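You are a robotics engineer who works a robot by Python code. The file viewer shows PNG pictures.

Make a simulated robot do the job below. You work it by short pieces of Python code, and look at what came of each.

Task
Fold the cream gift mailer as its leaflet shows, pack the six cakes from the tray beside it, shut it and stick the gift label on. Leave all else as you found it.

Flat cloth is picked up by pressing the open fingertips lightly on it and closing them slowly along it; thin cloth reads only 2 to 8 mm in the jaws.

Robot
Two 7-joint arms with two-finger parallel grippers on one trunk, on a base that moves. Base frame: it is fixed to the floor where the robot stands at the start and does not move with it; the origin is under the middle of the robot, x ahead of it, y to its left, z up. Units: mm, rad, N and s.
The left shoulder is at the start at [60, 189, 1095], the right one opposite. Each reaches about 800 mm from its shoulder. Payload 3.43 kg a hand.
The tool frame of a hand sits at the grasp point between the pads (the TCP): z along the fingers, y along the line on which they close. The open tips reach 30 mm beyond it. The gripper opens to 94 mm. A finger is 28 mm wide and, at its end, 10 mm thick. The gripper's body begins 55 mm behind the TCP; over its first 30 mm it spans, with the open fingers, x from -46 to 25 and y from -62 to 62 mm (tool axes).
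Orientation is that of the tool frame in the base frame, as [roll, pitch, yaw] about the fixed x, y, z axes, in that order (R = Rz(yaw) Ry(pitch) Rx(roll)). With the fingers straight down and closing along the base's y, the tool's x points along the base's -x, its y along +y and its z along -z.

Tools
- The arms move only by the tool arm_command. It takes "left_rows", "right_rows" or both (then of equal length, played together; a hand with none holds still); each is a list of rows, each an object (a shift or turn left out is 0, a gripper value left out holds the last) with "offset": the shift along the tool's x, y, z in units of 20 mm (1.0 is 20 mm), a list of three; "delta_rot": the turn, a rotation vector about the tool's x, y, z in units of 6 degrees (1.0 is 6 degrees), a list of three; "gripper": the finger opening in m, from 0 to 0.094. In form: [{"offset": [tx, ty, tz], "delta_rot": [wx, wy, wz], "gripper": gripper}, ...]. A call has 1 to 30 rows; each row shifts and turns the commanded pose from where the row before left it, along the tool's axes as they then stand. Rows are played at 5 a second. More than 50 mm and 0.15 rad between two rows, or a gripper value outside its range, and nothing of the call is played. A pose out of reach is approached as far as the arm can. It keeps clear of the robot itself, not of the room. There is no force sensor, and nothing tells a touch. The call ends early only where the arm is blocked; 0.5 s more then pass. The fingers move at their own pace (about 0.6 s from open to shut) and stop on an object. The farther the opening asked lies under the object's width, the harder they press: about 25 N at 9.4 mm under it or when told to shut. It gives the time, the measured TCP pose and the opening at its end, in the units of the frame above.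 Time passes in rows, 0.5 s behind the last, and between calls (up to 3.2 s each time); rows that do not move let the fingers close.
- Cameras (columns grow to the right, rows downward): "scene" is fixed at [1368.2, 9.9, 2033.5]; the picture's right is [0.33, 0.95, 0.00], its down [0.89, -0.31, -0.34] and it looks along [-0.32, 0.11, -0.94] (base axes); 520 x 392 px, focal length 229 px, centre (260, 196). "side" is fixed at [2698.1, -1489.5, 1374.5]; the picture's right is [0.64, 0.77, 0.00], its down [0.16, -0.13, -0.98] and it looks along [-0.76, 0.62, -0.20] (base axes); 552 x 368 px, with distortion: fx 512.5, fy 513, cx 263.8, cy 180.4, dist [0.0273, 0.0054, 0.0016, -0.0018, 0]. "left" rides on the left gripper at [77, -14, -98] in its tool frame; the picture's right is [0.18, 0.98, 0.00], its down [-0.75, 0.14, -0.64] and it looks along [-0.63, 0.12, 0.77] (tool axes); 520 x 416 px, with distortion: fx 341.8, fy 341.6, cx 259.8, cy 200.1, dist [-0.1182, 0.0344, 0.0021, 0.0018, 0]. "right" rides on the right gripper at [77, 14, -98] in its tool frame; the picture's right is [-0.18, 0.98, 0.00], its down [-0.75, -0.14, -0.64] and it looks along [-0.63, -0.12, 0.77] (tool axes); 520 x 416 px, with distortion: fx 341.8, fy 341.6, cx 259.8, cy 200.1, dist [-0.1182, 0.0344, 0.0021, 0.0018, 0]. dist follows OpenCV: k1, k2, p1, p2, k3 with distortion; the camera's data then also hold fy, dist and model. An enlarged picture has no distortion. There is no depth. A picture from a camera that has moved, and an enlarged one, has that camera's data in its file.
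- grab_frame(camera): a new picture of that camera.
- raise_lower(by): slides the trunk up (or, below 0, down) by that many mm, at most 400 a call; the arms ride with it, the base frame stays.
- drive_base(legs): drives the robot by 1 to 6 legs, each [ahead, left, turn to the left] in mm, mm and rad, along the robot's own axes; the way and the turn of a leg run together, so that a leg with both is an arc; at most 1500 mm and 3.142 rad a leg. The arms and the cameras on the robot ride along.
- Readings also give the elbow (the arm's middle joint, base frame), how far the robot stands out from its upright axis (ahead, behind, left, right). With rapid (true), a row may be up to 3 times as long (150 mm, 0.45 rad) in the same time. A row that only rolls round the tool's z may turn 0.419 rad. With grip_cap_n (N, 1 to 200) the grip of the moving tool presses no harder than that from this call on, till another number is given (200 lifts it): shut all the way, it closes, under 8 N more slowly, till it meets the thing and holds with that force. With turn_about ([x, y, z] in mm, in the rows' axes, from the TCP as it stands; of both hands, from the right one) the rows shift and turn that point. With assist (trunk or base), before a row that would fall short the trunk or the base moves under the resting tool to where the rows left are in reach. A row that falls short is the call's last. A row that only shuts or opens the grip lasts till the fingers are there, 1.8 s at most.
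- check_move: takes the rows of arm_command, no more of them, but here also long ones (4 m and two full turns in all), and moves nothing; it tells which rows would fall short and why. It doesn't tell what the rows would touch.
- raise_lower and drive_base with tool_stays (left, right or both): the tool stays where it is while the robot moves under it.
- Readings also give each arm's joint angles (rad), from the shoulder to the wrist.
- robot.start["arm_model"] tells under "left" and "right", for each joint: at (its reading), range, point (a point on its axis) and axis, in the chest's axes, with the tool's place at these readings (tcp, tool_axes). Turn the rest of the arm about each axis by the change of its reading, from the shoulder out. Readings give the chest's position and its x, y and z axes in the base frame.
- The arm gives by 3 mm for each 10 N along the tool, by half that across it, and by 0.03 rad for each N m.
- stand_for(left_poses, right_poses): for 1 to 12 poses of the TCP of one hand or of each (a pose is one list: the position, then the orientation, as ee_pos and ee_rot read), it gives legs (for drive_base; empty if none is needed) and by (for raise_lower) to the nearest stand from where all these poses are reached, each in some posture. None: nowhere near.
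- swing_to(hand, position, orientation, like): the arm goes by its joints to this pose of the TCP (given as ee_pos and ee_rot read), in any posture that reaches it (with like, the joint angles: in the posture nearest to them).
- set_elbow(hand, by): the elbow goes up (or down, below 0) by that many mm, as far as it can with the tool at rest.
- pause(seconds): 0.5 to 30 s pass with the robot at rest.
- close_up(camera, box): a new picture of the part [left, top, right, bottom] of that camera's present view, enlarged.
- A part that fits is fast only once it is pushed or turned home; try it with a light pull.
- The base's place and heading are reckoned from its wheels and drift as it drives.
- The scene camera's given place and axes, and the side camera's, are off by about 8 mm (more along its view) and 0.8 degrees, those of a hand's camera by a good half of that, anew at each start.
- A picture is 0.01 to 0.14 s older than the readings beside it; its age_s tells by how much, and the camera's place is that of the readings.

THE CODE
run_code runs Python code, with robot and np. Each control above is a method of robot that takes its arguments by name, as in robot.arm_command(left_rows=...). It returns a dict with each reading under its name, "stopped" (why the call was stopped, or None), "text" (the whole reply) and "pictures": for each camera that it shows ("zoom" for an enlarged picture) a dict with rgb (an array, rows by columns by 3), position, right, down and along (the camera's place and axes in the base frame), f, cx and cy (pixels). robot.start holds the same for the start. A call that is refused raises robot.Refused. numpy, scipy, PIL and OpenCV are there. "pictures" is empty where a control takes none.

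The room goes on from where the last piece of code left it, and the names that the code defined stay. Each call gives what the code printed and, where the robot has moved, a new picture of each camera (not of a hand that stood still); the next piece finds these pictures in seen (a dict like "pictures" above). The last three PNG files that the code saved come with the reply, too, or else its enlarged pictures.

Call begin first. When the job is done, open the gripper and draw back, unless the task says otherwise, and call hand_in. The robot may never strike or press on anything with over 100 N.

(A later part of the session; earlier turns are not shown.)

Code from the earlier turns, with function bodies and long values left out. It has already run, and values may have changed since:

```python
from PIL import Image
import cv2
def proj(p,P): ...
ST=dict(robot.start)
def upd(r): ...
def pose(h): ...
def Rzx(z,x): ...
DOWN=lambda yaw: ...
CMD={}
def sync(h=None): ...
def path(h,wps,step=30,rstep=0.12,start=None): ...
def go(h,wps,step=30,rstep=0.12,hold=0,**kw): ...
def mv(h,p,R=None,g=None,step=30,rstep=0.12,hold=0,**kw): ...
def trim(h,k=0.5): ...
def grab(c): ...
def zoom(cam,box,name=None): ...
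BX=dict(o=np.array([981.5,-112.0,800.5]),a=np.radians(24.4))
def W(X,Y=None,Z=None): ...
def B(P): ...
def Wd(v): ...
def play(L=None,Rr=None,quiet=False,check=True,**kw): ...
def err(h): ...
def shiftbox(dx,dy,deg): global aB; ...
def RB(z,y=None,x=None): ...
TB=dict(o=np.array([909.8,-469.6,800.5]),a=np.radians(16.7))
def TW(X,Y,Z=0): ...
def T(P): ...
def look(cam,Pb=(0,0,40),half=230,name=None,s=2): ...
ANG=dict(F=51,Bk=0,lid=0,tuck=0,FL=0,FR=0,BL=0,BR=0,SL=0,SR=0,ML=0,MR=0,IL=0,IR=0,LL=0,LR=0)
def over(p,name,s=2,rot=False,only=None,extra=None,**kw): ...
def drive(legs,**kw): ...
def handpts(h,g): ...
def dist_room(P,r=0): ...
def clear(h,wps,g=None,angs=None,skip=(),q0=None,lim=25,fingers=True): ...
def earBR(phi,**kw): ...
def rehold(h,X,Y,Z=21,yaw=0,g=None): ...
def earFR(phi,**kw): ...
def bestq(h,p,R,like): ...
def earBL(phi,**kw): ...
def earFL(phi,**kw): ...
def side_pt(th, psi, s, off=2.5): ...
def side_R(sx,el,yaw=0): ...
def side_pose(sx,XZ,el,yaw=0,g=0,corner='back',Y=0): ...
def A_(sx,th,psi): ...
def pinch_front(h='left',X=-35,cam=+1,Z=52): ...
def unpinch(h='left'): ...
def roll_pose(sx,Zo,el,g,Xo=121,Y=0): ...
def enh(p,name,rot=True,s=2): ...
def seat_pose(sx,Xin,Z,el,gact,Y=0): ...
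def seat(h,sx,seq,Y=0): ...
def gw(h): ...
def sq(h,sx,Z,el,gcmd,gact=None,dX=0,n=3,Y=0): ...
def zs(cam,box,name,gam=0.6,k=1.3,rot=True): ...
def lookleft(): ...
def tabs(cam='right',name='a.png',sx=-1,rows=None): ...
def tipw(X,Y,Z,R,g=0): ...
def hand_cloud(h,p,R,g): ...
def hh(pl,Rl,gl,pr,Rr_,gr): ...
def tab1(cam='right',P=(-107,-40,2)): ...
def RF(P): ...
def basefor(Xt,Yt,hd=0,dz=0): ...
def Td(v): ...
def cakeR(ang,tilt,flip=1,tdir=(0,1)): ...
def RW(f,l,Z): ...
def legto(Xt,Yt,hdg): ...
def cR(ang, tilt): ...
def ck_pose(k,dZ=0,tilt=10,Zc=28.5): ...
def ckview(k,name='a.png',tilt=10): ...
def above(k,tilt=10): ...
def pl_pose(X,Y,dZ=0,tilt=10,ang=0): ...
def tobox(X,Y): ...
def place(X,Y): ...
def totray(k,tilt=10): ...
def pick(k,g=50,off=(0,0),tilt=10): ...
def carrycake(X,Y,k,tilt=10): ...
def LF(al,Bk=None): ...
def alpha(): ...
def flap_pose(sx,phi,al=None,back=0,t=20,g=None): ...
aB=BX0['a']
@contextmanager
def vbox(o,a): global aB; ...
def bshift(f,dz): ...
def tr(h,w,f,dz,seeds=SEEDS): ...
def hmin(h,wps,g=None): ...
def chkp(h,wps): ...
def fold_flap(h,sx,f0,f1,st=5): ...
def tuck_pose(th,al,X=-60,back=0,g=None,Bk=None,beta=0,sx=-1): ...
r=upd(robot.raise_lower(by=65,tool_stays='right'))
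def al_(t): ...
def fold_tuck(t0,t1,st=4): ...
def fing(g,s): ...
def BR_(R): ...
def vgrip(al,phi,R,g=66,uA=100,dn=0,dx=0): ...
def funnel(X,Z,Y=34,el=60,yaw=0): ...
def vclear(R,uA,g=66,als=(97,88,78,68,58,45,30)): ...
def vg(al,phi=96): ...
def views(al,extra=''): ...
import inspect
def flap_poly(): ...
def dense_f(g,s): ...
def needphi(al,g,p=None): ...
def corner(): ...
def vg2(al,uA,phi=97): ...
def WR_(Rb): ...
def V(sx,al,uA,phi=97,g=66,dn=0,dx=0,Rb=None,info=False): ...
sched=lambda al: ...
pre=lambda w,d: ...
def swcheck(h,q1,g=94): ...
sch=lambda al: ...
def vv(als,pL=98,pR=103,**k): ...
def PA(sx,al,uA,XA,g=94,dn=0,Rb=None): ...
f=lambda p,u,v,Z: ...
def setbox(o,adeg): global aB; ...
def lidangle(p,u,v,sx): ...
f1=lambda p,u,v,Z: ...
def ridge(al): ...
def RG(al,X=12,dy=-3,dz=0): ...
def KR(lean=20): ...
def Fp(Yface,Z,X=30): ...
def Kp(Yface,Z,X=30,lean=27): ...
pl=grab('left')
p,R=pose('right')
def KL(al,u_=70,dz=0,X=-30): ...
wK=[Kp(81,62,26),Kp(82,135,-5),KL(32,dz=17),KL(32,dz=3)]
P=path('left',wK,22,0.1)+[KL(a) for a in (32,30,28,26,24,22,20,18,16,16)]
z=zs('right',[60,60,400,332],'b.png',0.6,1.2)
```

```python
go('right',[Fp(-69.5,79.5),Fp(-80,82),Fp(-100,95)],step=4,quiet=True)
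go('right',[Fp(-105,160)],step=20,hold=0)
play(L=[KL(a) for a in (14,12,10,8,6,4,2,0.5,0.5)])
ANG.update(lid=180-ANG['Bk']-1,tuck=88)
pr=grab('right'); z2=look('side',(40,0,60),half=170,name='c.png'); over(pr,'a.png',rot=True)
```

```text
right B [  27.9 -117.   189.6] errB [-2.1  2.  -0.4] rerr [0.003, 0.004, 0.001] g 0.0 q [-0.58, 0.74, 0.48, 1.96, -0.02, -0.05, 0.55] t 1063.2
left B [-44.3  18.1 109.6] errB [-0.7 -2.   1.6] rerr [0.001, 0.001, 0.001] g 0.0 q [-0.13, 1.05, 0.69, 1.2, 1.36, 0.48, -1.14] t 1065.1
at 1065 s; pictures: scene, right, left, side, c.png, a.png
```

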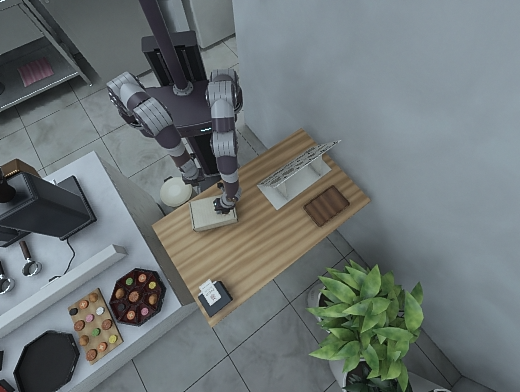

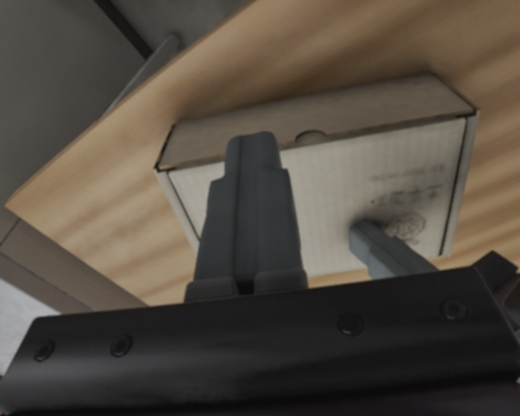

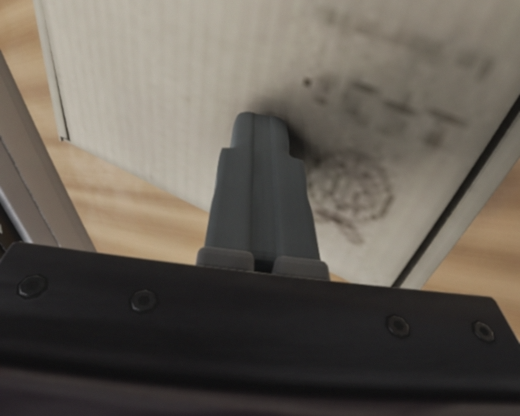

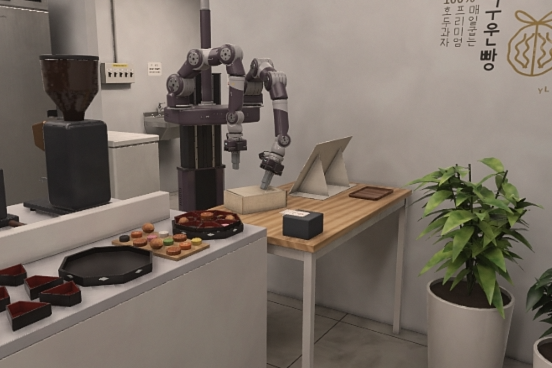

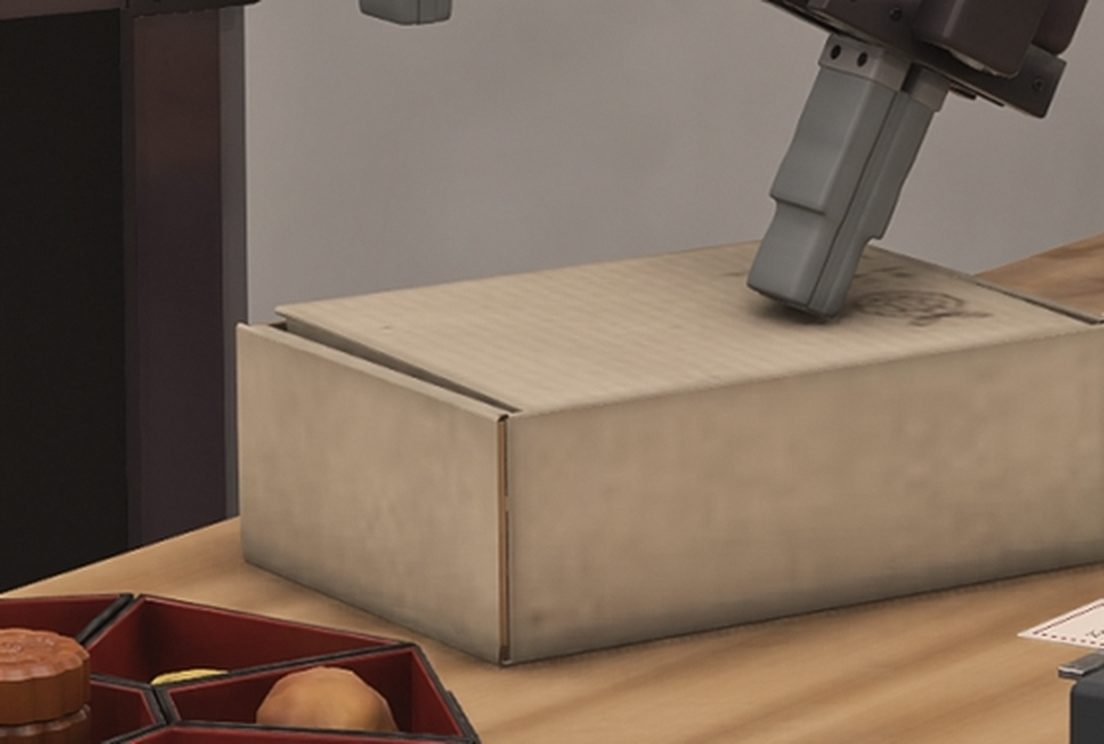

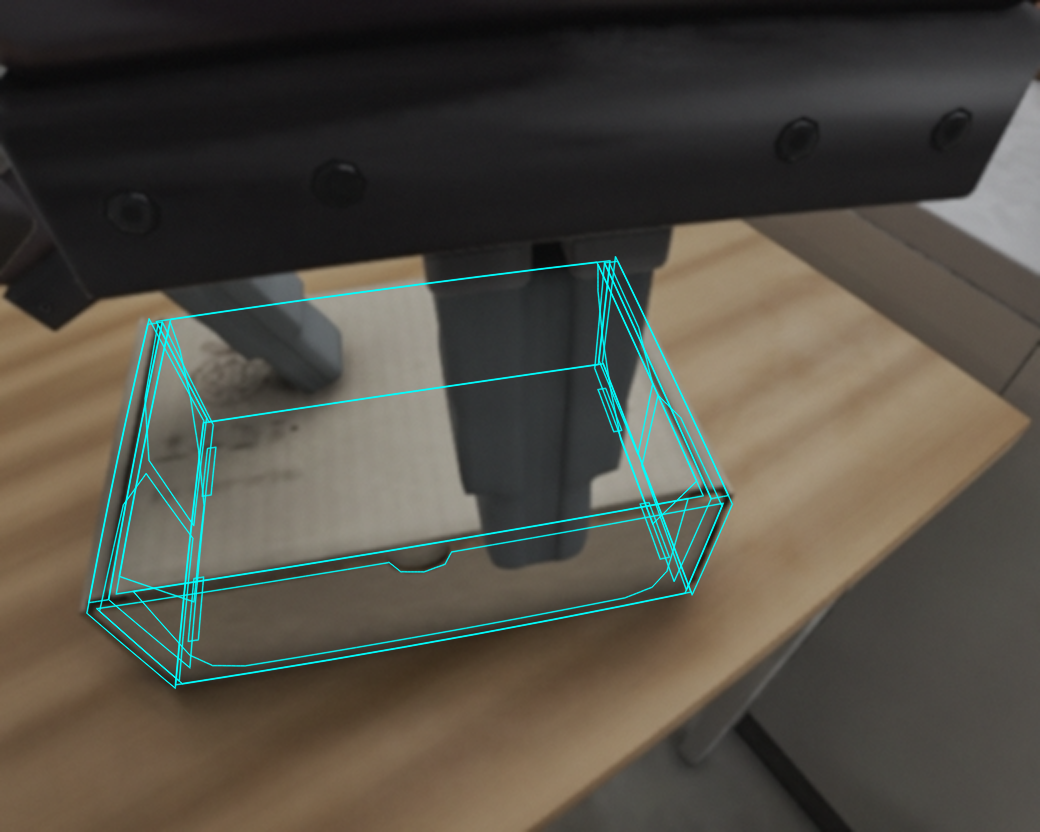

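```python
p,R=CMD['left']
go('left',[(p+Wd([0,0,12]),R,0),(p+Wd([-70,15,70]),R,0)],step=12,quiet=True)
def Tp(X,Y,Z): return tipw(X,Y,Z,DOWN(aB),0)
print(hmin('right',[Tp(0,-54,120),Tp(0,-54,75)]))
go('right',[Tp(0,-54,110),Tp(0,-54,90)],step=15,hold=2); trim('right')
go('right',[Tp(0,-54,73.5)],step=2,hold=3)
z2=look('side',(40,0,60),half=170,name='b.png')
go('right',[Tp(0,-54,85)],step=3,quiet=True); go('right',[Tp(0,-80,150)],step=20,hold=1)
pr=grab('right'); z2=look('side',(40,0,60),half=170,name='c.png'); z=zs('right',[100,0,520,336],'a.png',0.7,1.1)
```

```text
60
right B [  1.  -51.8 118.8] errB [ 1.   2.2 -1.2] rerr [-0.001, 0.003, -0.002] g 0.0 q [-0.55, 1.02, 0.43, 1.58, 0.01, 0.1, 0.5] t 1069.4
right B [ -3.1 -52.7 104. ] errB [-3.1  1.3  0.5] rerr [0.001, 0.003, -0.002] g 0.0 q [-0.56, 1.07, 0.43, 1.55, 0.01, 0.09, 0.5] t 1071.7
right B [  0.  -78.6 180. ] errB [0.  1.4 0. ] rerr [0.001, 0.003, -0.002] g 0.0 q [-0.59, 0.79, 0.46, 1.78, 0.01, 0.1, 0.54] t 1074.0
at 1074 s; pictures: scene, right, left, side, b.png, c.png, a.png
```

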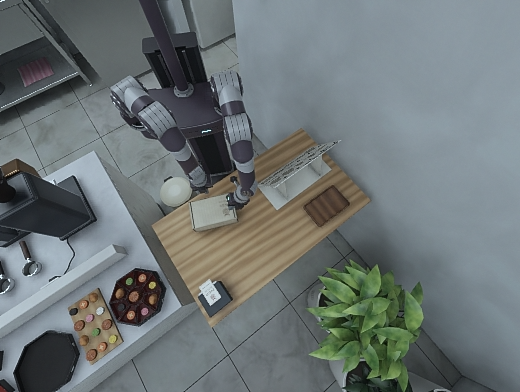

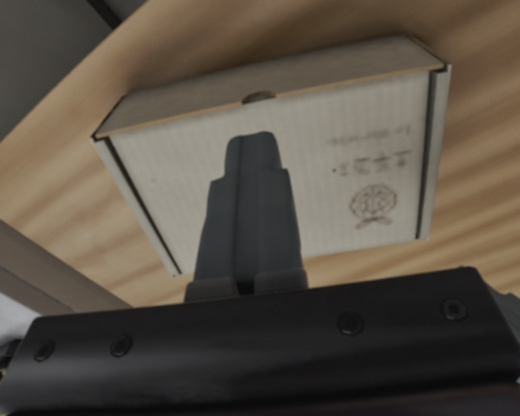

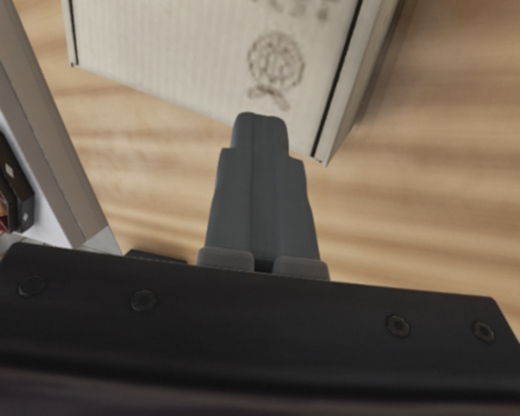

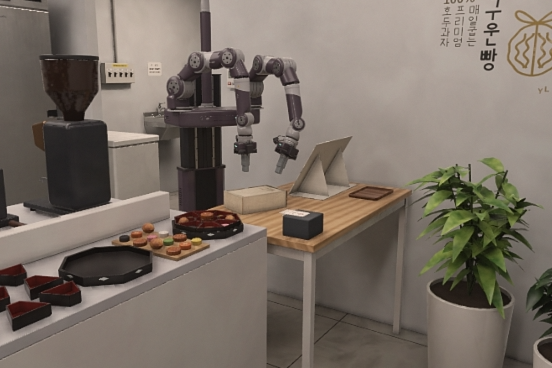

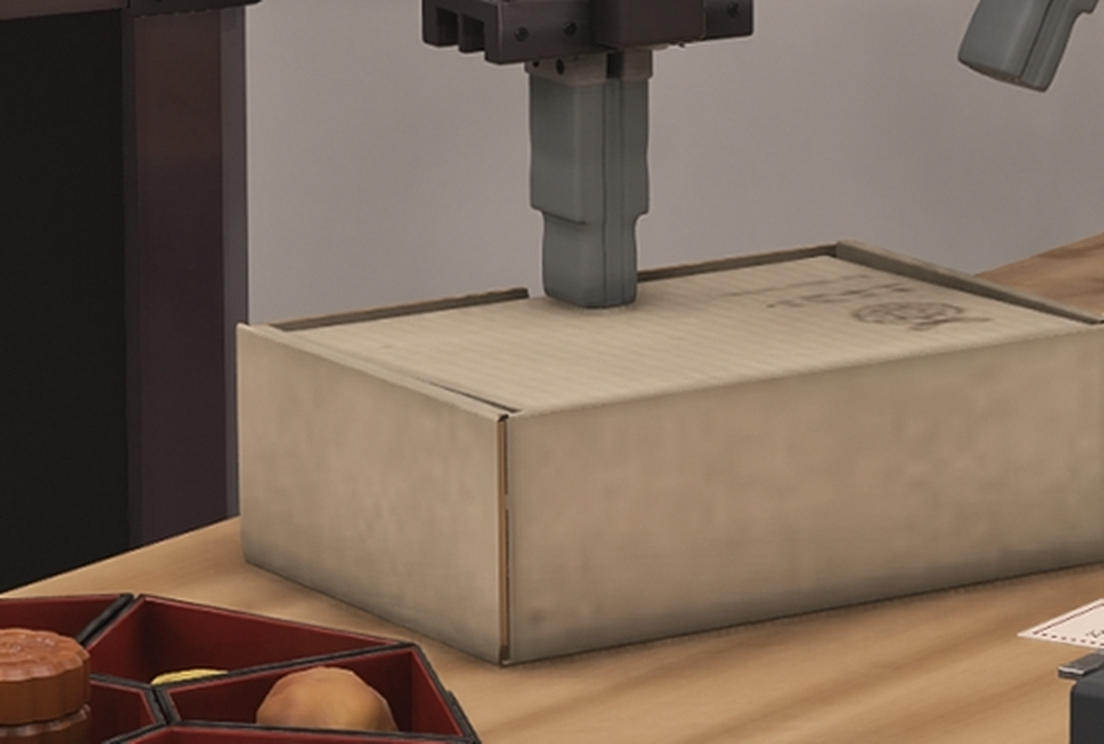

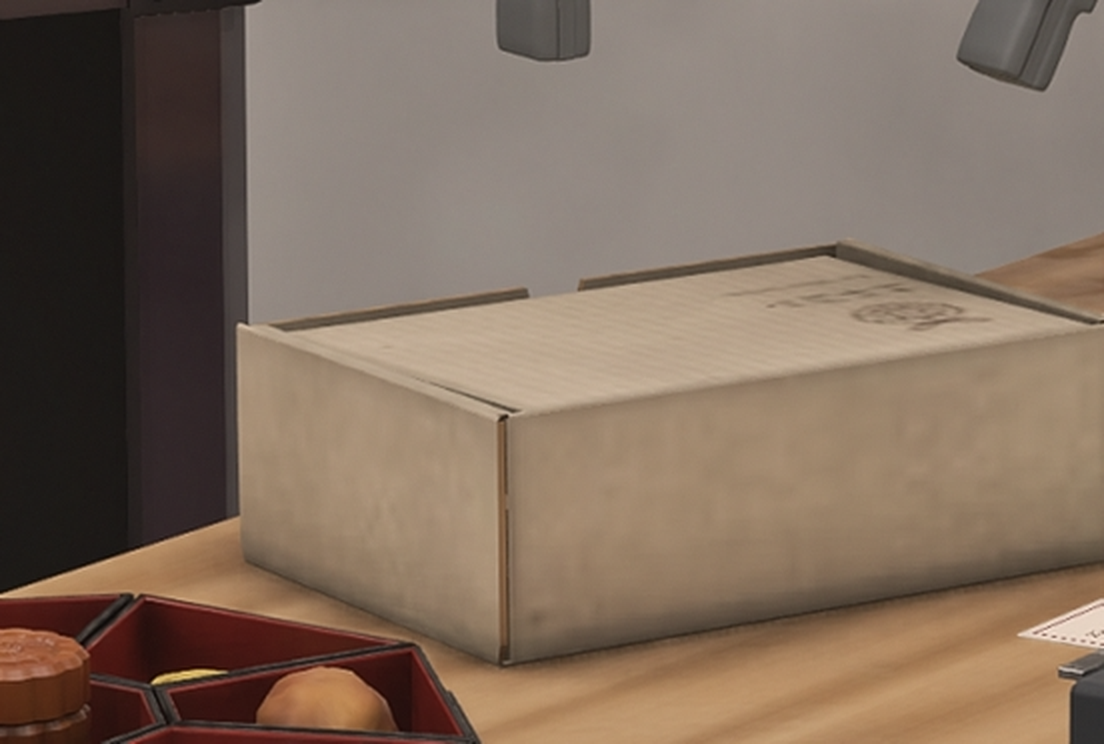

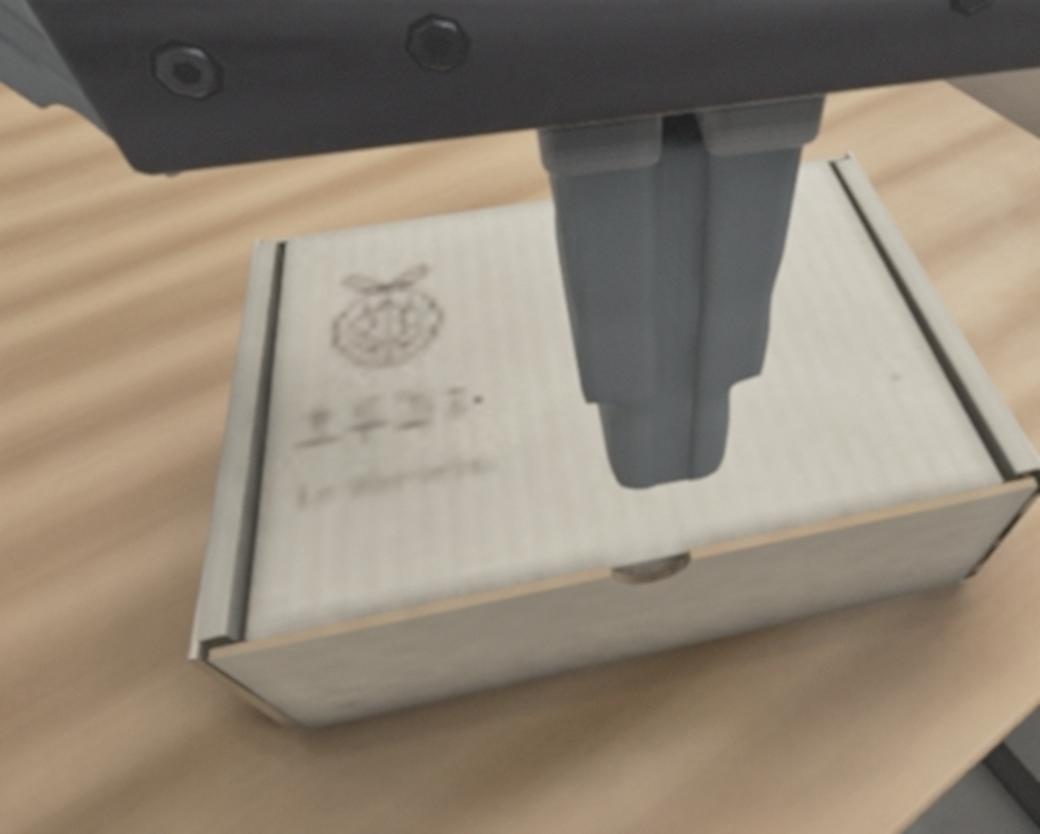

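```python
import os
ANG.update(lid=180-ANG['Bk']+1.2,tuck=87)
fs=[x for x in os.listdir('.') if not x[0].isdigit()]; print(os.getcwd(),fs[:80],len(os.listdir('.')))
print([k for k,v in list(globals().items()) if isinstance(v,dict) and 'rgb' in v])
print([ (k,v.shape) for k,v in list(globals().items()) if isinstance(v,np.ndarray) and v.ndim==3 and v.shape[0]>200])
```

```text
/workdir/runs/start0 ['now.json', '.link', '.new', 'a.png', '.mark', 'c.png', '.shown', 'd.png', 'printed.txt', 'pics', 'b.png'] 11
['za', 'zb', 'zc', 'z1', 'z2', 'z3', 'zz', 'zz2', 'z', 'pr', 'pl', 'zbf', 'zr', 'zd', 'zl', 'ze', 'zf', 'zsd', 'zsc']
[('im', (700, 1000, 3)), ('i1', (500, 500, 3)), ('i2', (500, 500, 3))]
at 1074 s; pictures: none, as the robot has not moved
```

```python
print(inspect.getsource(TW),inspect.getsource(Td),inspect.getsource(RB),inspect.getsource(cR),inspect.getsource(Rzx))
def Rview(el):
    e=np.radians(el); return Rzx(Td([0,np.cos(e),-np.sin(e)]),Td([0,-np.sin(e),-np.cos(e)]))
for P_,el in (((-700,70,230),85),((-700,90,200),80)):
    print(tr('left',[(TW(*P_),Rview(el))],0,0))
```

```text
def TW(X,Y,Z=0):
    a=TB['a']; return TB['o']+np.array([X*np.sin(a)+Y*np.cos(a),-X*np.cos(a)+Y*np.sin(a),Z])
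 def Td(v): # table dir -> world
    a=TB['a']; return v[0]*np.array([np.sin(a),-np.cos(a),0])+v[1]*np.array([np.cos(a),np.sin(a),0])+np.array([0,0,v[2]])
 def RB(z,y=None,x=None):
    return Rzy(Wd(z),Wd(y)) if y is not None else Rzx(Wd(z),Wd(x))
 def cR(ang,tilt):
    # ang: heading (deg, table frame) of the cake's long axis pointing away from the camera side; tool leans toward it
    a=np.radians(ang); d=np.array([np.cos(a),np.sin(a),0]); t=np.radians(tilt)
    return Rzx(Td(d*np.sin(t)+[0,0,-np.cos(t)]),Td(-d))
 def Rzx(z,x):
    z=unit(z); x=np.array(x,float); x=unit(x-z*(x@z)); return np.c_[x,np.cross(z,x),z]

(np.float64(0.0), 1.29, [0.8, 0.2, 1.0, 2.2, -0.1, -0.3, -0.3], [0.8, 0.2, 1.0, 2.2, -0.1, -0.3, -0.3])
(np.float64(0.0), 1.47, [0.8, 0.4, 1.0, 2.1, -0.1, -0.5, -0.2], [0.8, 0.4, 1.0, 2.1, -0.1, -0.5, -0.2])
at 1074 s; pictures: none, as the robot has not moved
```

```python
wv=[(W(-150,-10,260),CMD['left'][1],94),(TW(-690,70,230),Rview(80),94)]
clear('left',wv,lim=50); print(chkp('left',wv),hmin('left',wv))
go('left',wv,hold=2)
pl=grab('left'); Image.fromarray(np.asarray(pl['rgb']).astype(np.uint8)[::-1,::-1]).resize((1040,832),Image.LANCZOS).save('a.png')
```

```text
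left clear: {}
left hand would fall short: row 6, 7 (row 6: the arm would meet the robot's body; short by 49.0 mm and 0.122 rad; another posture of the arm reaches the last pose; with assist the robot looks for a place from which the rows are in reach) (7) 47
Traceback (most recent call last):
  File "code237", line 4, in <module>
    go('left',wv,hold=2)
    ~~^^^^^^^^^^^^^^^^^^
  File "code14", line 35, in go
    return play(**{('L' if h=='left' else 'Rr'):P},**kw)
  File "code19", line 17, in play
    if not c['text'].startswith('every row is in reach'): raise Short(f'chunk {i}: '+c['text'])
                                                          ^^^^^^^^^^^^^^^^^^^^^^^^^^^^^^^^^^^^^
Short: chunk 0: left hand would fall short: row 10, 11, 12, 13 (row 10: the arm would meet the robot's body; short by 13.0 mm and 0.035 rad; another posture of the arm reaches the last pose; with assist the robot looks for a place from which the rows are in reach)
at 1074 s; pictures: scene, side
```

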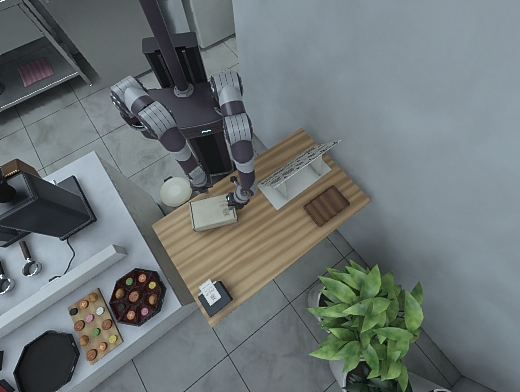

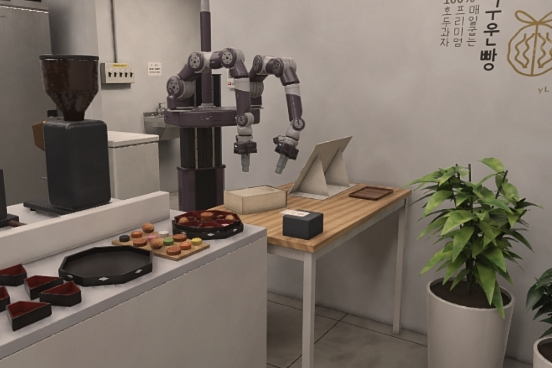

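```python
def Rview(el,yaw=0):
    e=np.radians(el); y=np.radians(yaw); d=np.array([-np.sin(y),np.cos(y),0])
    return Rzx(Td(d*np.cos(e)+[0,0,-np.sin(e)]),Td(-d*np.sin(e)+[0,0,-np.cos(e)]))
for P_,el,yaw in (((-630,120,200),80,15),((-620,130,210),85,20),((-600,140,200),85,30)):
    wv=[(W(-150,-10,230),CMD['left'][1],94),(TW(*P_),Rview(el,yaw),94)]
    t=chkp('left',wv); print(t[:120],hmin('left',wv)); clear('left',wv,lim=50)
    if t.startswith('every'): break
go('left',wv,hold=2)
pl=grab('left'); Image.fromarray(np.asarray(pl['rgb']).astype(np.uint8)[::-1,::-1]).resize((1040,832),Image.LANCZOS).save('a.png')
```

```text
every row is in reach (6) 47
left clear: {}
STOPPED None
t: 1076.7
left_ee_pos: [861.8, 150.7, 1004.3]
left_ee_rot: [-3.082, 0.127, -2.671]
left_gripper_width: 93.8
left_joint angles: [0.283, -0.211, 1.614, 1.599, 1.7, 0.016, -1.375]
left_elbow: [761.8, 138.7, 1473.0]
left hand out of reach, approached as far as the arm can: row 11 (row 11: joint 3 at its end (1 is at the shoulder); short by 22.0 mm and 0.105 rad)
right_ee_pos: [885.5, -106.1, 980.1]
right_ee_rot: [3.139, -0.001, 3.041]
right_gripper_width: 0.0
right_joint angles: [-0.59, 0.798, 0.457, 1.778, 0.014, 0.105, 0.532]
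right_elbow: [828.5, -136.8, 1452.2]
left joints allow a turn about the tool's z of: [3.142, -5.411]
trunk travel left (down, up): [-904.0, 86.0]
robot x, y, heading: [542.2, -59.8, -0.137]
stands out: [393.0, 264.0, 310.0, 279.0]
chest position: [547.2, -58.4, 1324.5]
chest axes: [[0.9899, -0.1416, -0.0014], [0.1416, 0.9899, -0.0009], [0.0015, 0.0007, 1.0]]
left B [-254.4 -126.5  203.8] errB [15.7 19.7  3.8] rerr [-0.005, -0.076, -0.092] g 93.8 q [0.28, -0.21, 1.61, 1.6, 1.7, 0.02, -1.38] t 1076.7
Traceback (most recent call last):
  File "code238", line 9, in <module>
    go('left',wv,hold=2)
    ~~^^^^^^^^^^^^^^^^^^
  File "code14", line 35, in go
    return play(**{('L' if h=='left' else 'Rr'):P},**kw)
  File "code19", line 25, in play
    raise Short('stopped')
Short: stopped
at 1077 s; pictures: scene, left, side
```

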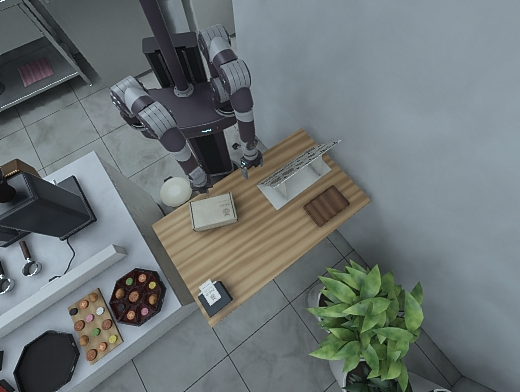

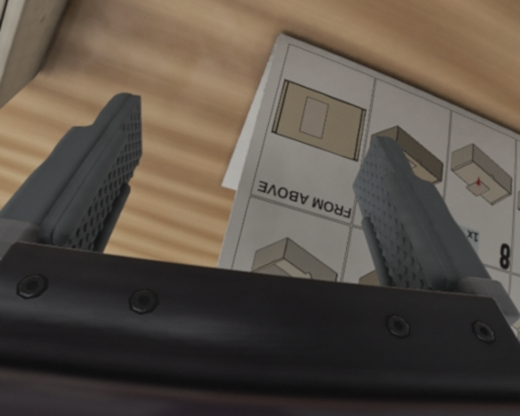

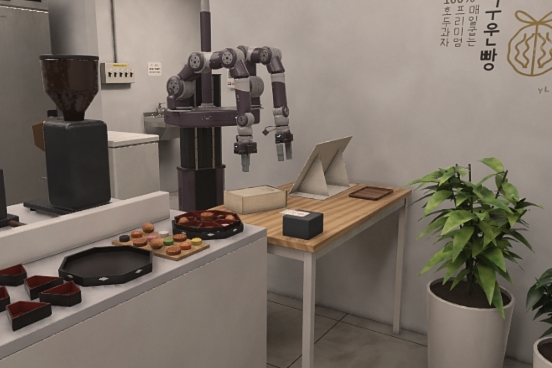

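```python
pl=grab('left'); z=zs('left',[230,55,430,215],'a.png',0.7,1.15); z2=zs('left',[360,100,520,228],'b.png',0.7,1.15)
```

```text
at 1077 s; pictures: a.png, b.png
```

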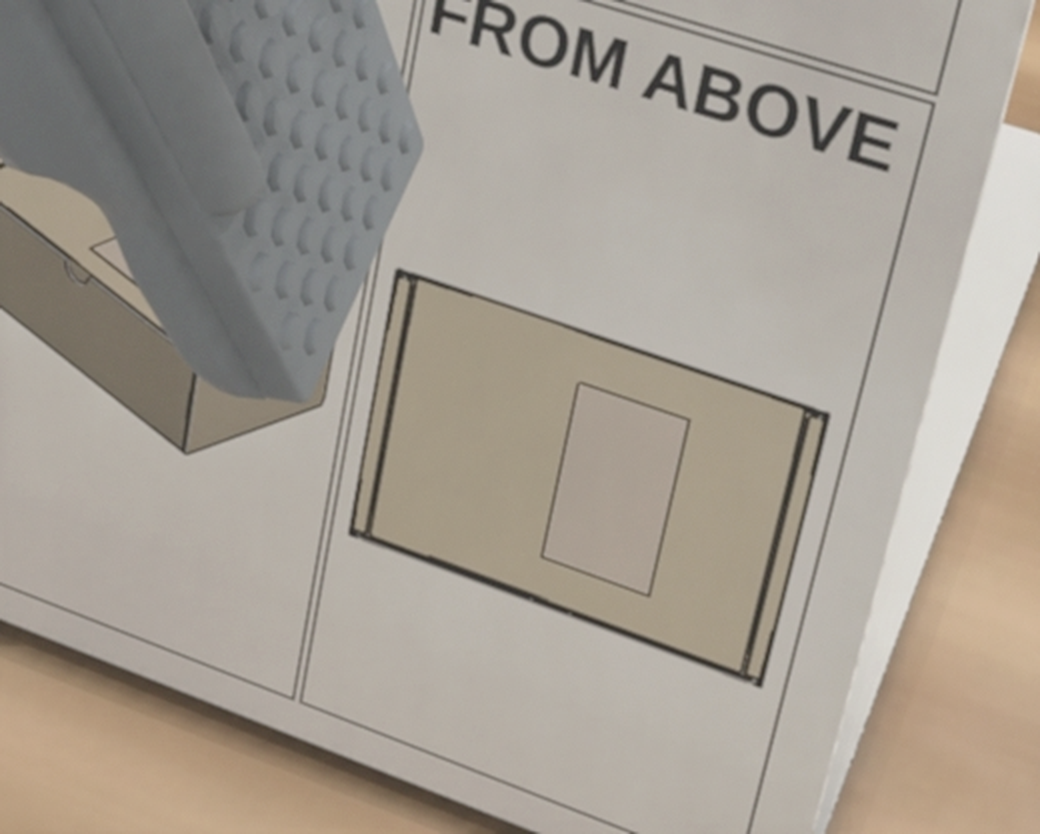

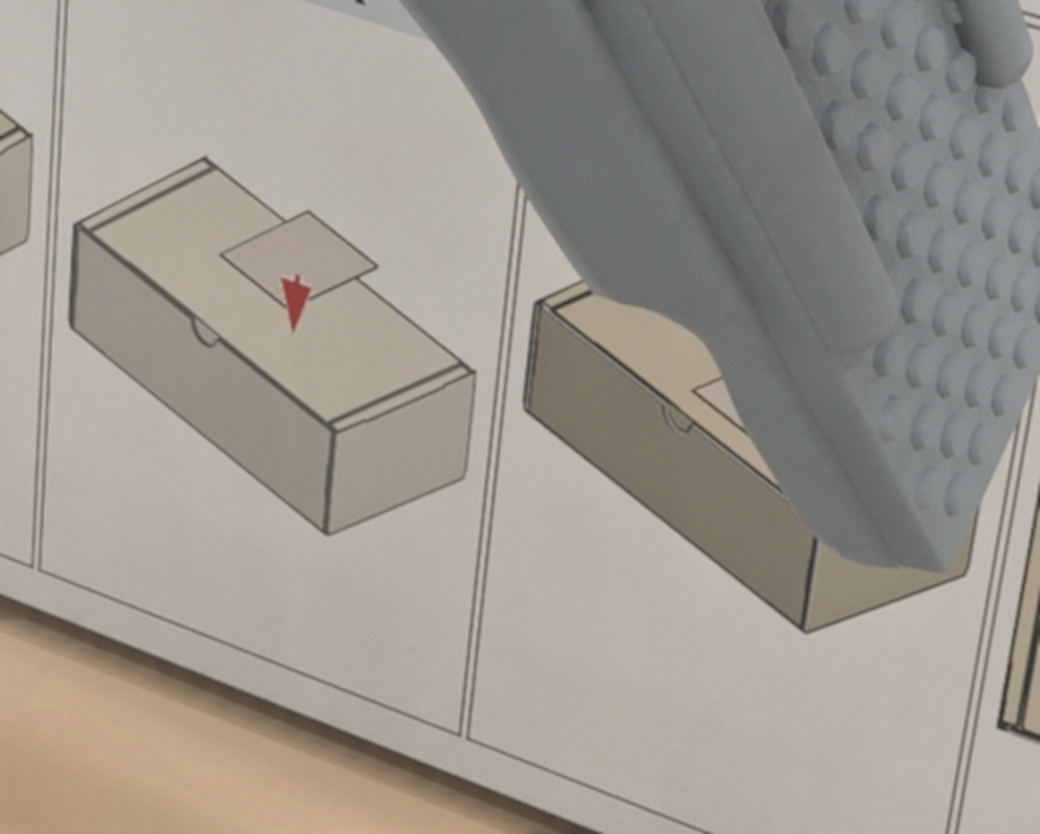

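```python
Hm=cv2.getPerspectiveTransform(np.float32([(397,269),(829,414),(761,686),(351,534)]),np.float32([(-117.5,77),(117.5,77),(117.5,-77),(-117.5,-77)]))
q=cv2.perspectiveTransform(np.float32([[(580,382),(690,420),(649,596),(542,556)]]),Hm)[0]; print(np.round(q,1),q.mean(0))
mv('left',W(-200,-60,230),DOWN(aB),g=0,hold=1)
zsc=zoom('scene',[185,265,245,325]); Image.fromarray(np.asarray(zsc['rgb']).astype(np.uint8)).resize((900,900),Image.LANCZOS).save('a.png')
zsd=zoom('side',[270,195,335,240]); Image.fromarray(np.asarray(zsd['rgb']).astype(np.uint8)).resize((1104,764),Image.LANCZOS).save('b.png')
print(T(BX['o']),np.degrees(TB['a']-aB)); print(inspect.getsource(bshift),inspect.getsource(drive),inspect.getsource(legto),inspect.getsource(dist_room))
```

```text
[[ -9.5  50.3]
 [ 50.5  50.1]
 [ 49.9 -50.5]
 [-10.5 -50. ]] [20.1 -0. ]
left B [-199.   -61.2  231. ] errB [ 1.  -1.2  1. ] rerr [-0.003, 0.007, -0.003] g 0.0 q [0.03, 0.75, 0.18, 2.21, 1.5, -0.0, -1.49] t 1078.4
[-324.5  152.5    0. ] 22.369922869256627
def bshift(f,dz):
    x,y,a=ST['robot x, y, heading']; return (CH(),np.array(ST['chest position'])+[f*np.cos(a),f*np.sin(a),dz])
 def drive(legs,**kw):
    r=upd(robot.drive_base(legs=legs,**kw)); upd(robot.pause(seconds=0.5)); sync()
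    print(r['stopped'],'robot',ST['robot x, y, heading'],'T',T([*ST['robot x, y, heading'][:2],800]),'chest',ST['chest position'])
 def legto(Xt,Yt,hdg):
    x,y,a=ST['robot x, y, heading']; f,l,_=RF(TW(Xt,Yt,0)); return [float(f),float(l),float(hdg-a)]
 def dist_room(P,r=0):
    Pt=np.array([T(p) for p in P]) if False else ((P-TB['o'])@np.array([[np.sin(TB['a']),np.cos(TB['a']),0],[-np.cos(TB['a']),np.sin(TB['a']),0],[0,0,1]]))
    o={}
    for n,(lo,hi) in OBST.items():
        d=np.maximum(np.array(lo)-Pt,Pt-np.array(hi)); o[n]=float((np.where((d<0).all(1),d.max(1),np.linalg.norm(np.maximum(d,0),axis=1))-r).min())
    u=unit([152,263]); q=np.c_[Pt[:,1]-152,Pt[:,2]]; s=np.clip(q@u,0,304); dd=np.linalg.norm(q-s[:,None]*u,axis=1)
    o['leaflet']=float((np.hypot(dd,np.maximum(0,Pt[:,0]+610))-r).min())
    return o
at 1078 s; pictures: scene, left, side, a.png, b.png
```

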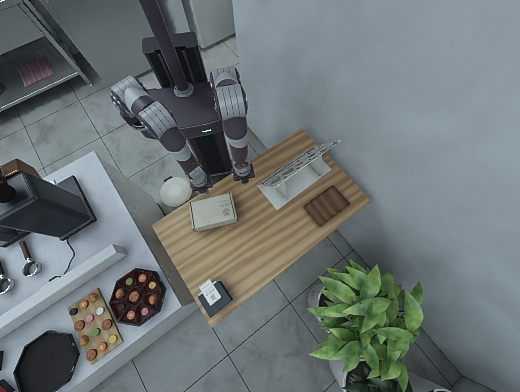

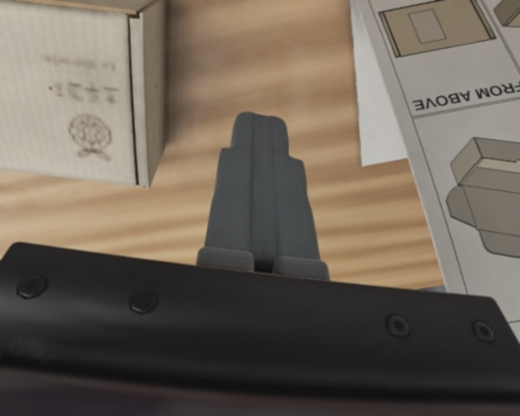

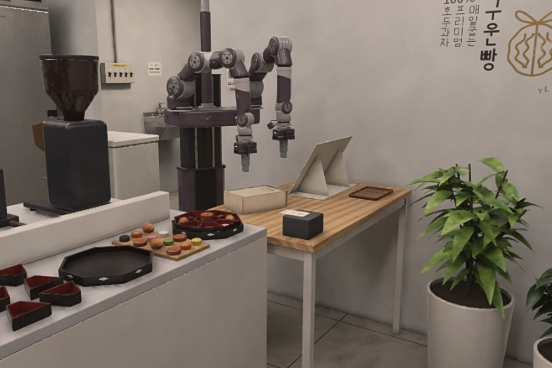

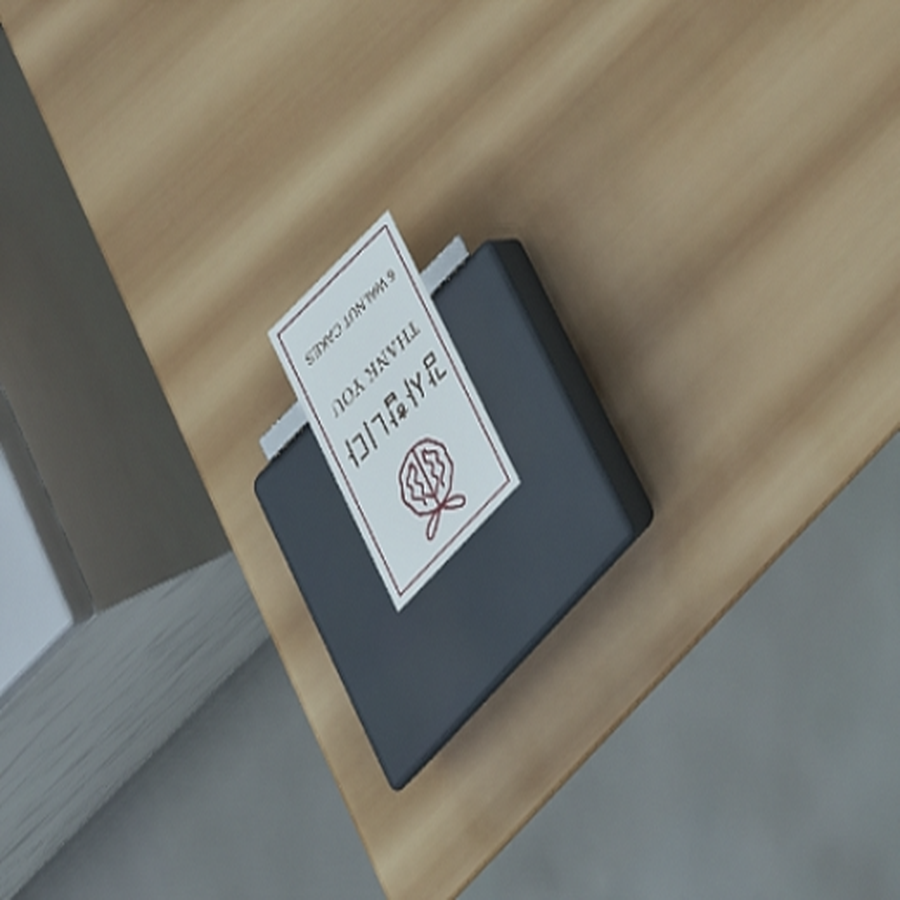

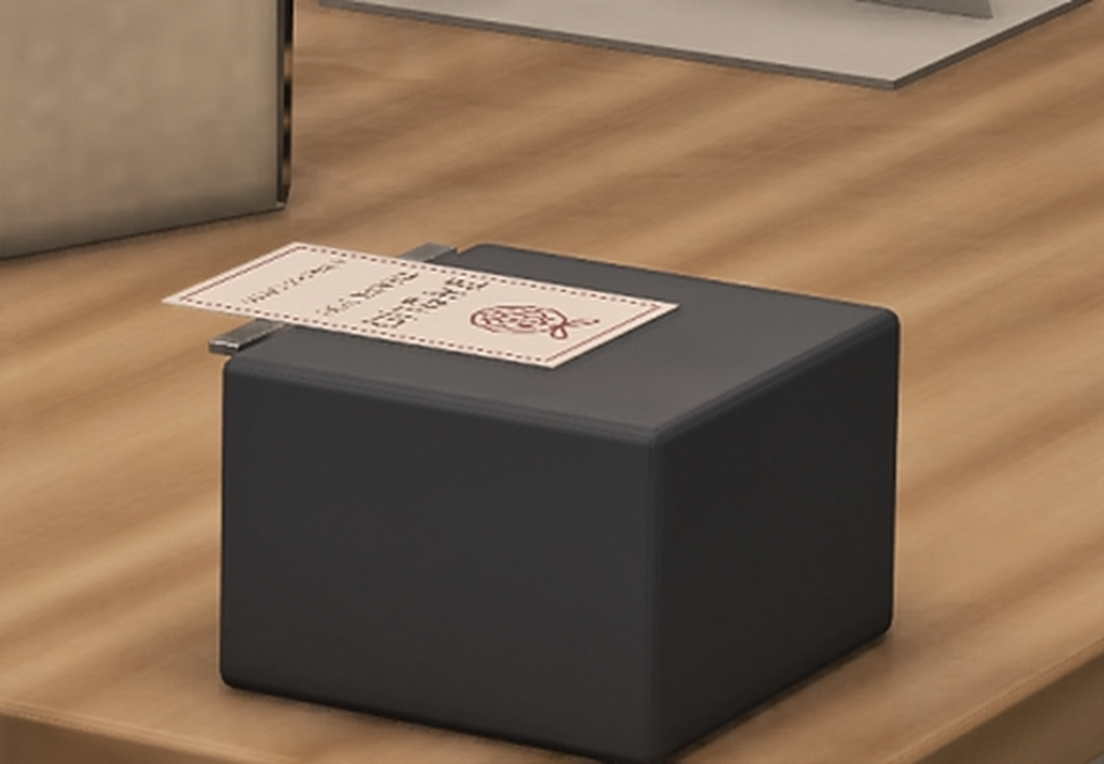

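```python
def RT(sx,pitch=0):
    b=np.radians(pitch); return Rzx(Td([0,np.cos(b),-np.sin(b)]),Td([sx,0,0]))
def RBx(sx,pitch=12):
    b=np.radians(pitch); return RB(np.array([0,np.cos(b),-np.sin(b)]),x=np.array([sx,0,0.]))
for sx in (1,-1):
    g1=[(TW(-96,340,100),RT(sx)),(TW(-96,425,77),RT(sx)),(TW(-96,340,120),RT(sx))]
    g2=[(W(20,-62,140),RBx(sx)),(W(20,-62,100),RBx(sx)),(W(20,-130,110),RBx(sx))]
    for f_,dz in ((0,-150),(0,-250),(-50,-250),(-100,-250),(-150,-250),(-150,-150),(50,-200)):
        print(sx,f_,dz,tr('right',g1,f_,dz),'|',tr('right',g2,f_,dz))
```

```text
1 0 -150 (np.float64(6.3), 0.77, [0.1, 1.3, 0.6, 0.7, -0.5, -1.2, -1.3], [0.1, 1.4, 0.3, 1.1, -0.5, -1.2, -1.4]) | (np.float64(0.0), 0.44, [-1.0, 0.6, 1.1, 1.7, 0.9, -1.5, -1.3], [-1.4, 0.8, 1.1, 1.7, 1.3, -1.5, -1.1])
1 0 -250 (np.float64(0.0), 0.88, [0.1, 0.9, 0.9, 0.8, -0.6, -1.1, -1.3], [0.1, 0.9, 0.7, 1.0, -0.5, -1.1, -1.3]) | (np.float64(0.0), 0.51, [-1.0, 0.2, 1.0, 2.1, 1.0, -1.4, -1.4], [-1.4, 0.3, 1.1, 2.1, 1.3, -1.4, -1.3])
1 -50 -250 (np.float64(11.8), 0.09, [0.0, 1.1, 0.9, 0.4, 2.5, 0.9, 2.0], [0.0, 1.0, 0.9, 0.4, 2.5, 0.9, 2.0]) | (np.float64(0.0), 0.52, [-0.8, 0.3, 0.9, 2.0, 0.8, -1.4, -1.5], [-1.1, 0.3, 1.1, 2.0, 1.0, -1.5, -1.3])
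1 -100 -250 (np.float64(683.1), 0.0, [0.0, 1.4, 0.4, 0.5, 2.4, 0.8, 2.1], [0.2, 2.7, -0.5, 0.0, 1.1, 1.0, 3.0]) | (np.float64(0.0), 0.53, [-0.7, 0.3, 0.8, 1.9, 0.6, -1.3, -1.6], [-0.9, 0.3, 1.0, 2.0, 0.8, -1.5, -1.4])
1 -150 -250 None | (np.float64(0.0), 0.59, [-0.6, 0.4, 0.8, 1.8, 0.6, -1.2, -1.6], [-0.7, 0.4, 0.9, 1.9, 0.7, -1.4, -1.5])
1 -150 -150 None | (np.float64(0.0), 0.52, [-0.6, 0.7, 1.0, 1.5, 0.5, -1.3, -1.6], [-0.7, 0.7, 1.1, 1.5, 0.7, -1.5, -1.5])
1 50 -200 (np.float64(0.0), 0.74, [0.1, 0.9, 1.0, 0.8, -0.5, -1.2, -1.4], [0.1, 0.8, 0.9, 1.0, -0.5, -1.3, -1.4]) | (np.float64(0.0), 0.5, [-1.3, 0.4, 1.1, 2.0, 1.2, -1.5, -1.3], [-1.7, 0.6, 1.1, 1.9, 1.5, -1.4, -1.1])
-1 0 -150 (np.float64(6.4), 0.76, [0.1, 1.3, 0.5, 0.8, -0.5, -1.2, 1.8], [0.1, 1.4, 0.3, 1.1, -0.5, -1.2, 1.8]) | (np.float64(0.0), 0.45, [-1.0, 0.6, 1.2, 1.7, 0.9, -1.5, 1.8], [-1.4, 0.7, 1.1, 1.7, 1.3, -1.5, 2.0])
-1 0 -250 (np.float64(0.0), 0.84, [0.1, 1.0, 0.6, 1.1, -0.5, -1.2, 1.8], [0.1, 0.9, 0.5, 1.2, -0.5, -1.2, 1.8]) | (np.float64(0.0), 0.52, [-1.0, 0.2, 1.0, 2.1, 1.0, -1.4, 1.7], [-1.4, 0.3, 1.1, 2.1, 1.3, -1.4, 1.9])
-1 -50 -250 (np.float64(11.4), 0.78, [0.0, 1.2, 0.4, 0.9, -0.6, -1.0, 1.9], [0.0, 1.2, 0.2, 1.2, -0.6, -1.1, 1.9]) | (np.float64(0.0), 0.52, [-0.8, 0.3, 0.9, 2.0, 0.8, -1.4, 1.6], [-1.1, 0.3, 1.1, 2.0, 1.0, -1.5, 1.8])
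-1 -100 -250 (np.float64(666.5), 0.0, [0.0, 1.5, 0.1, 0.7, -0.7, -0.8, 2.0], [0.1, 2.7, -0.5, 0.0, -1.9, -1.1, 3.0]) | (np.float64(0.0), 0.54, [-0.7, 0.3, 0.9, 1.9, 0.6, -1.3, 1.5], [-0.9, 0.3, 1.0, 1.9, 0.8, -1.5, 1.7])
-1 -150 -250 None | (np.float64(0.0), 0.61, [-0.6, 0.3, 0.9, 1.7, 0.6, -1.2, 1.5], [-0.7, 0.4, 1.0, 1.8, 0.7, -1.4, 1.6])
-1 -150 -150 None | (np.float64(0.0), 0.53, [-0.6, 0.6, 1.1, 1.4, 0.5, -1.3, 1.5], [-0.7, 0.7, 1.1, 1.5, 0.7, -1.5, 1.7])
-1 50 -200 (np.float64(0.0), 0.68, [0.1, 1.0, 0.7, 1.1, -0.5, -1.3, 1.7], [0.1, 0.9, 0.7, 1.2, -0.5, -1.3, 1.7]) | (np.float64(0.0), 0.51, [-1.3, 0.4, 1.1, 2.0, 1.2, -1.5, 1.9], [-1.7, 0.5, 1.1, 1.9, 1.6, -1.3, 2.0])
at 1078 s; pictures: none, as the robot has not moved
```

```python
wl=[(W(-150,40,260),DOWN(aB),0)]
wr=[(W(80,-20,220),DOWN(aB),94),(TW(-110,300,215),Rview(70),94)]
print(chkp('left',wl),chkp('right',wr)); clear('left',wl,lim=60); clear('right',wr,lim=60)
print(tr('left',wl,0,-220),tr('right',wr[1:],0,-220))
go('left',wl,quiet=True); go('right',wr,hold=1)
r=upd(robot.raise_lower(by=-220,tool_stays='both')); upd(robot.pause(seconds=0.5)); print(r['stopped'],ST['chest position']); err('left'); err('right'); sync()
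pr=grab('right'); Image.fromarray(np.asarray(pr['rgb']).astype(np.uint8)[::-1,::-1]).resize((1040,832),Image.LANCZOS).save('a.png')
```

```text
every row is in reach (2) every row is in reach (7)
left clear: {}
right clear: {}
None (np.float64(0.1), 0.13, [-0.1, 0.8, 0.0, 1.1, 0.2, 0.8, -0.5], [-0.1, 0.8, 0.0, 1.1, 0.2, 0.8, -0.5])
STOPPED None
t: 1081.9
left_ee_pos: [1001.0, 38.0, 1056.0]
left_ee_rot: [3.09, 0.032, 3.04]
left_gripper_width: 0.0
left_joint angles: [-0.112, 1.011, -0.192, 2.086, 2.876, -0.22, -2.731]
left_elbow: [897.5, 49.7, 1513.9]
right_ee_pos: [884.3, -105.0, 980.8]
right_ee_rot: [3.139, -0.001, 3.041]
right_gripper_width: 0.0
right_joint angles: [-0.593, 0.819, 0.567, 1.663, 0.01, 0.091, 0.538]
right_elbow: [831.5, -133.9, 1452.9]
left joints allow a turn about the tool's z of: [0.175, -5.585]
trunk travel left (down, up): [-921.0, 69.0]
robot x, y, heading: [542.2, -59.8, -0.137]
stands out: [482.0, 263.0, 263.0, 279.0]
chest position: [548.1, -57.6, 1349.2]
chest axes: [[0.9899, -0.1417, -0.0016], [0.1417, 0.9899, -0.0006], [0.0016, 0.0004, 1.0]]
left B [-156.    23.1  255.5] errB [ -6.  -16.9  -4.5] rerr [0.032, 0.052, -0.002] g 0.0 q [-0.11, 1.01, -0.19, 2.09, 2.88, -0.22, -2.73] t 1081.9
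Traceback (most recent call last):
  File "code242", line 6, in <module>
    go('left',wl,quiet=True); go('right',wr,hold=1)
    ~~^^^^^^^^^^^^^^^^^^^^^^
  File "code14", line 35, in go
    return play(**{('L' if h=='left' else 'Rr'):P},**kw)
  File "code19", line 25, in play
    raise Short('stopped')
Short: stopped
at 1082 s; pictures: scene, left, side
```

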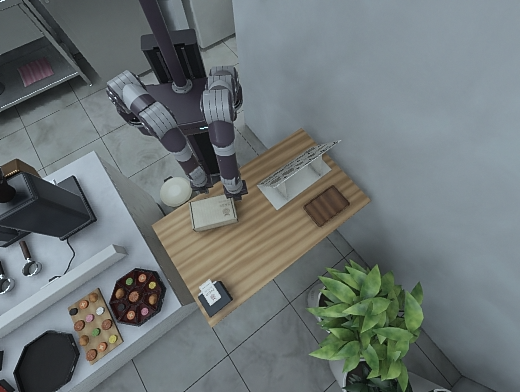

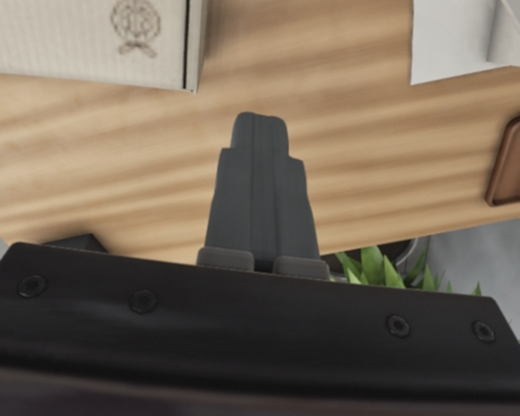

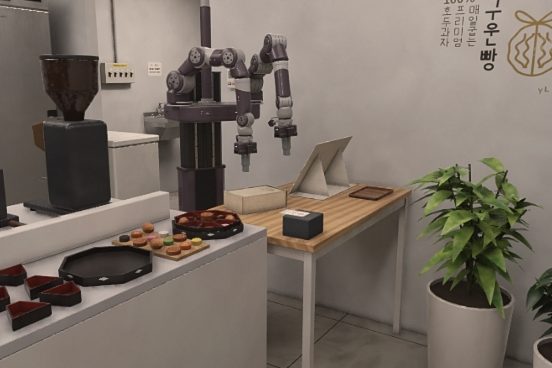

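```python
def RBf(el):
    e=np.radians(el); return RB(np.array([0,np.cos(e),-np.sin(e)]),x=np.array([0,-np.sin(e),-np.cos(e)]))
for P_,el in (((-150,90,270),45),((-150,120,260),50)):
    print(tr('left',[(W(*P_),RBf(el))],0,0),tr('left',[(W(*P_),RBf(el))],0,-240))
pk=(W(-150,90,280),RBf(45))
q1=bestq('left',*pk,[0,.5,.5,1.8,0,-.8,0]); swcheck('left',q1,0)
```

```text
(np.float64(0.0), 1.35, [-0.1, 0.5, 1.0, 1.6, 0.2, -0.7, -0.0], [-0.1, 0.5, 1.0, 1.6, 0.2, -0.7, -0.0]) (np.float64(0.0), 1.12, [-0.1, 0.1, 0.3, 2.1, 0.9, -0.2, -0.8], [-0.1, 0.1, 0.3, 2.1, 0.9, -0.2, -0.8])
(np.float64(0.0), 1.38, [-0.1, 0.5, 1.0, 1.4, 0.2, -0.4, -0.1], [-0.1, 0.5, 1.0, 1.4, 0.2, -0.4, -0.1]) (np.float64(0.1), 0.97, [-0.1, 0.3, 0.0, 2.1, 1.9, -0.1, -1.8], [-0.1, 0.3, 0.0, 2.1, 1.9, -0.1, -1.8])
q [-0.13, 0.63, 0.62, 1.85, 0.18, -0.74, -0.01] 0.0
0.0 [-156.   22.  257.] minZ 226 other 74 {}
0.17 [-186.    7.  256.] minZ 224 other 85 {'leaflet': 110}
0.33 [-217.   10.  259.] minZ 227 other 91 {'leaflet': 77}
0.5 [-235.   30.  266.] minZ 232 other 83 {'leaflet': 59}
0.67 [-231.   59.  273.] minZ 238 other 78 {'leaflet': 73}
0.83 [-202.   84.  278.] minZ 244 other 74 {'leaflet': 101}
1.0 [-150.   90.  280.] minZ 249 other 69 {}
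at 1082 s; pictures: none, as the robot has not moved
```

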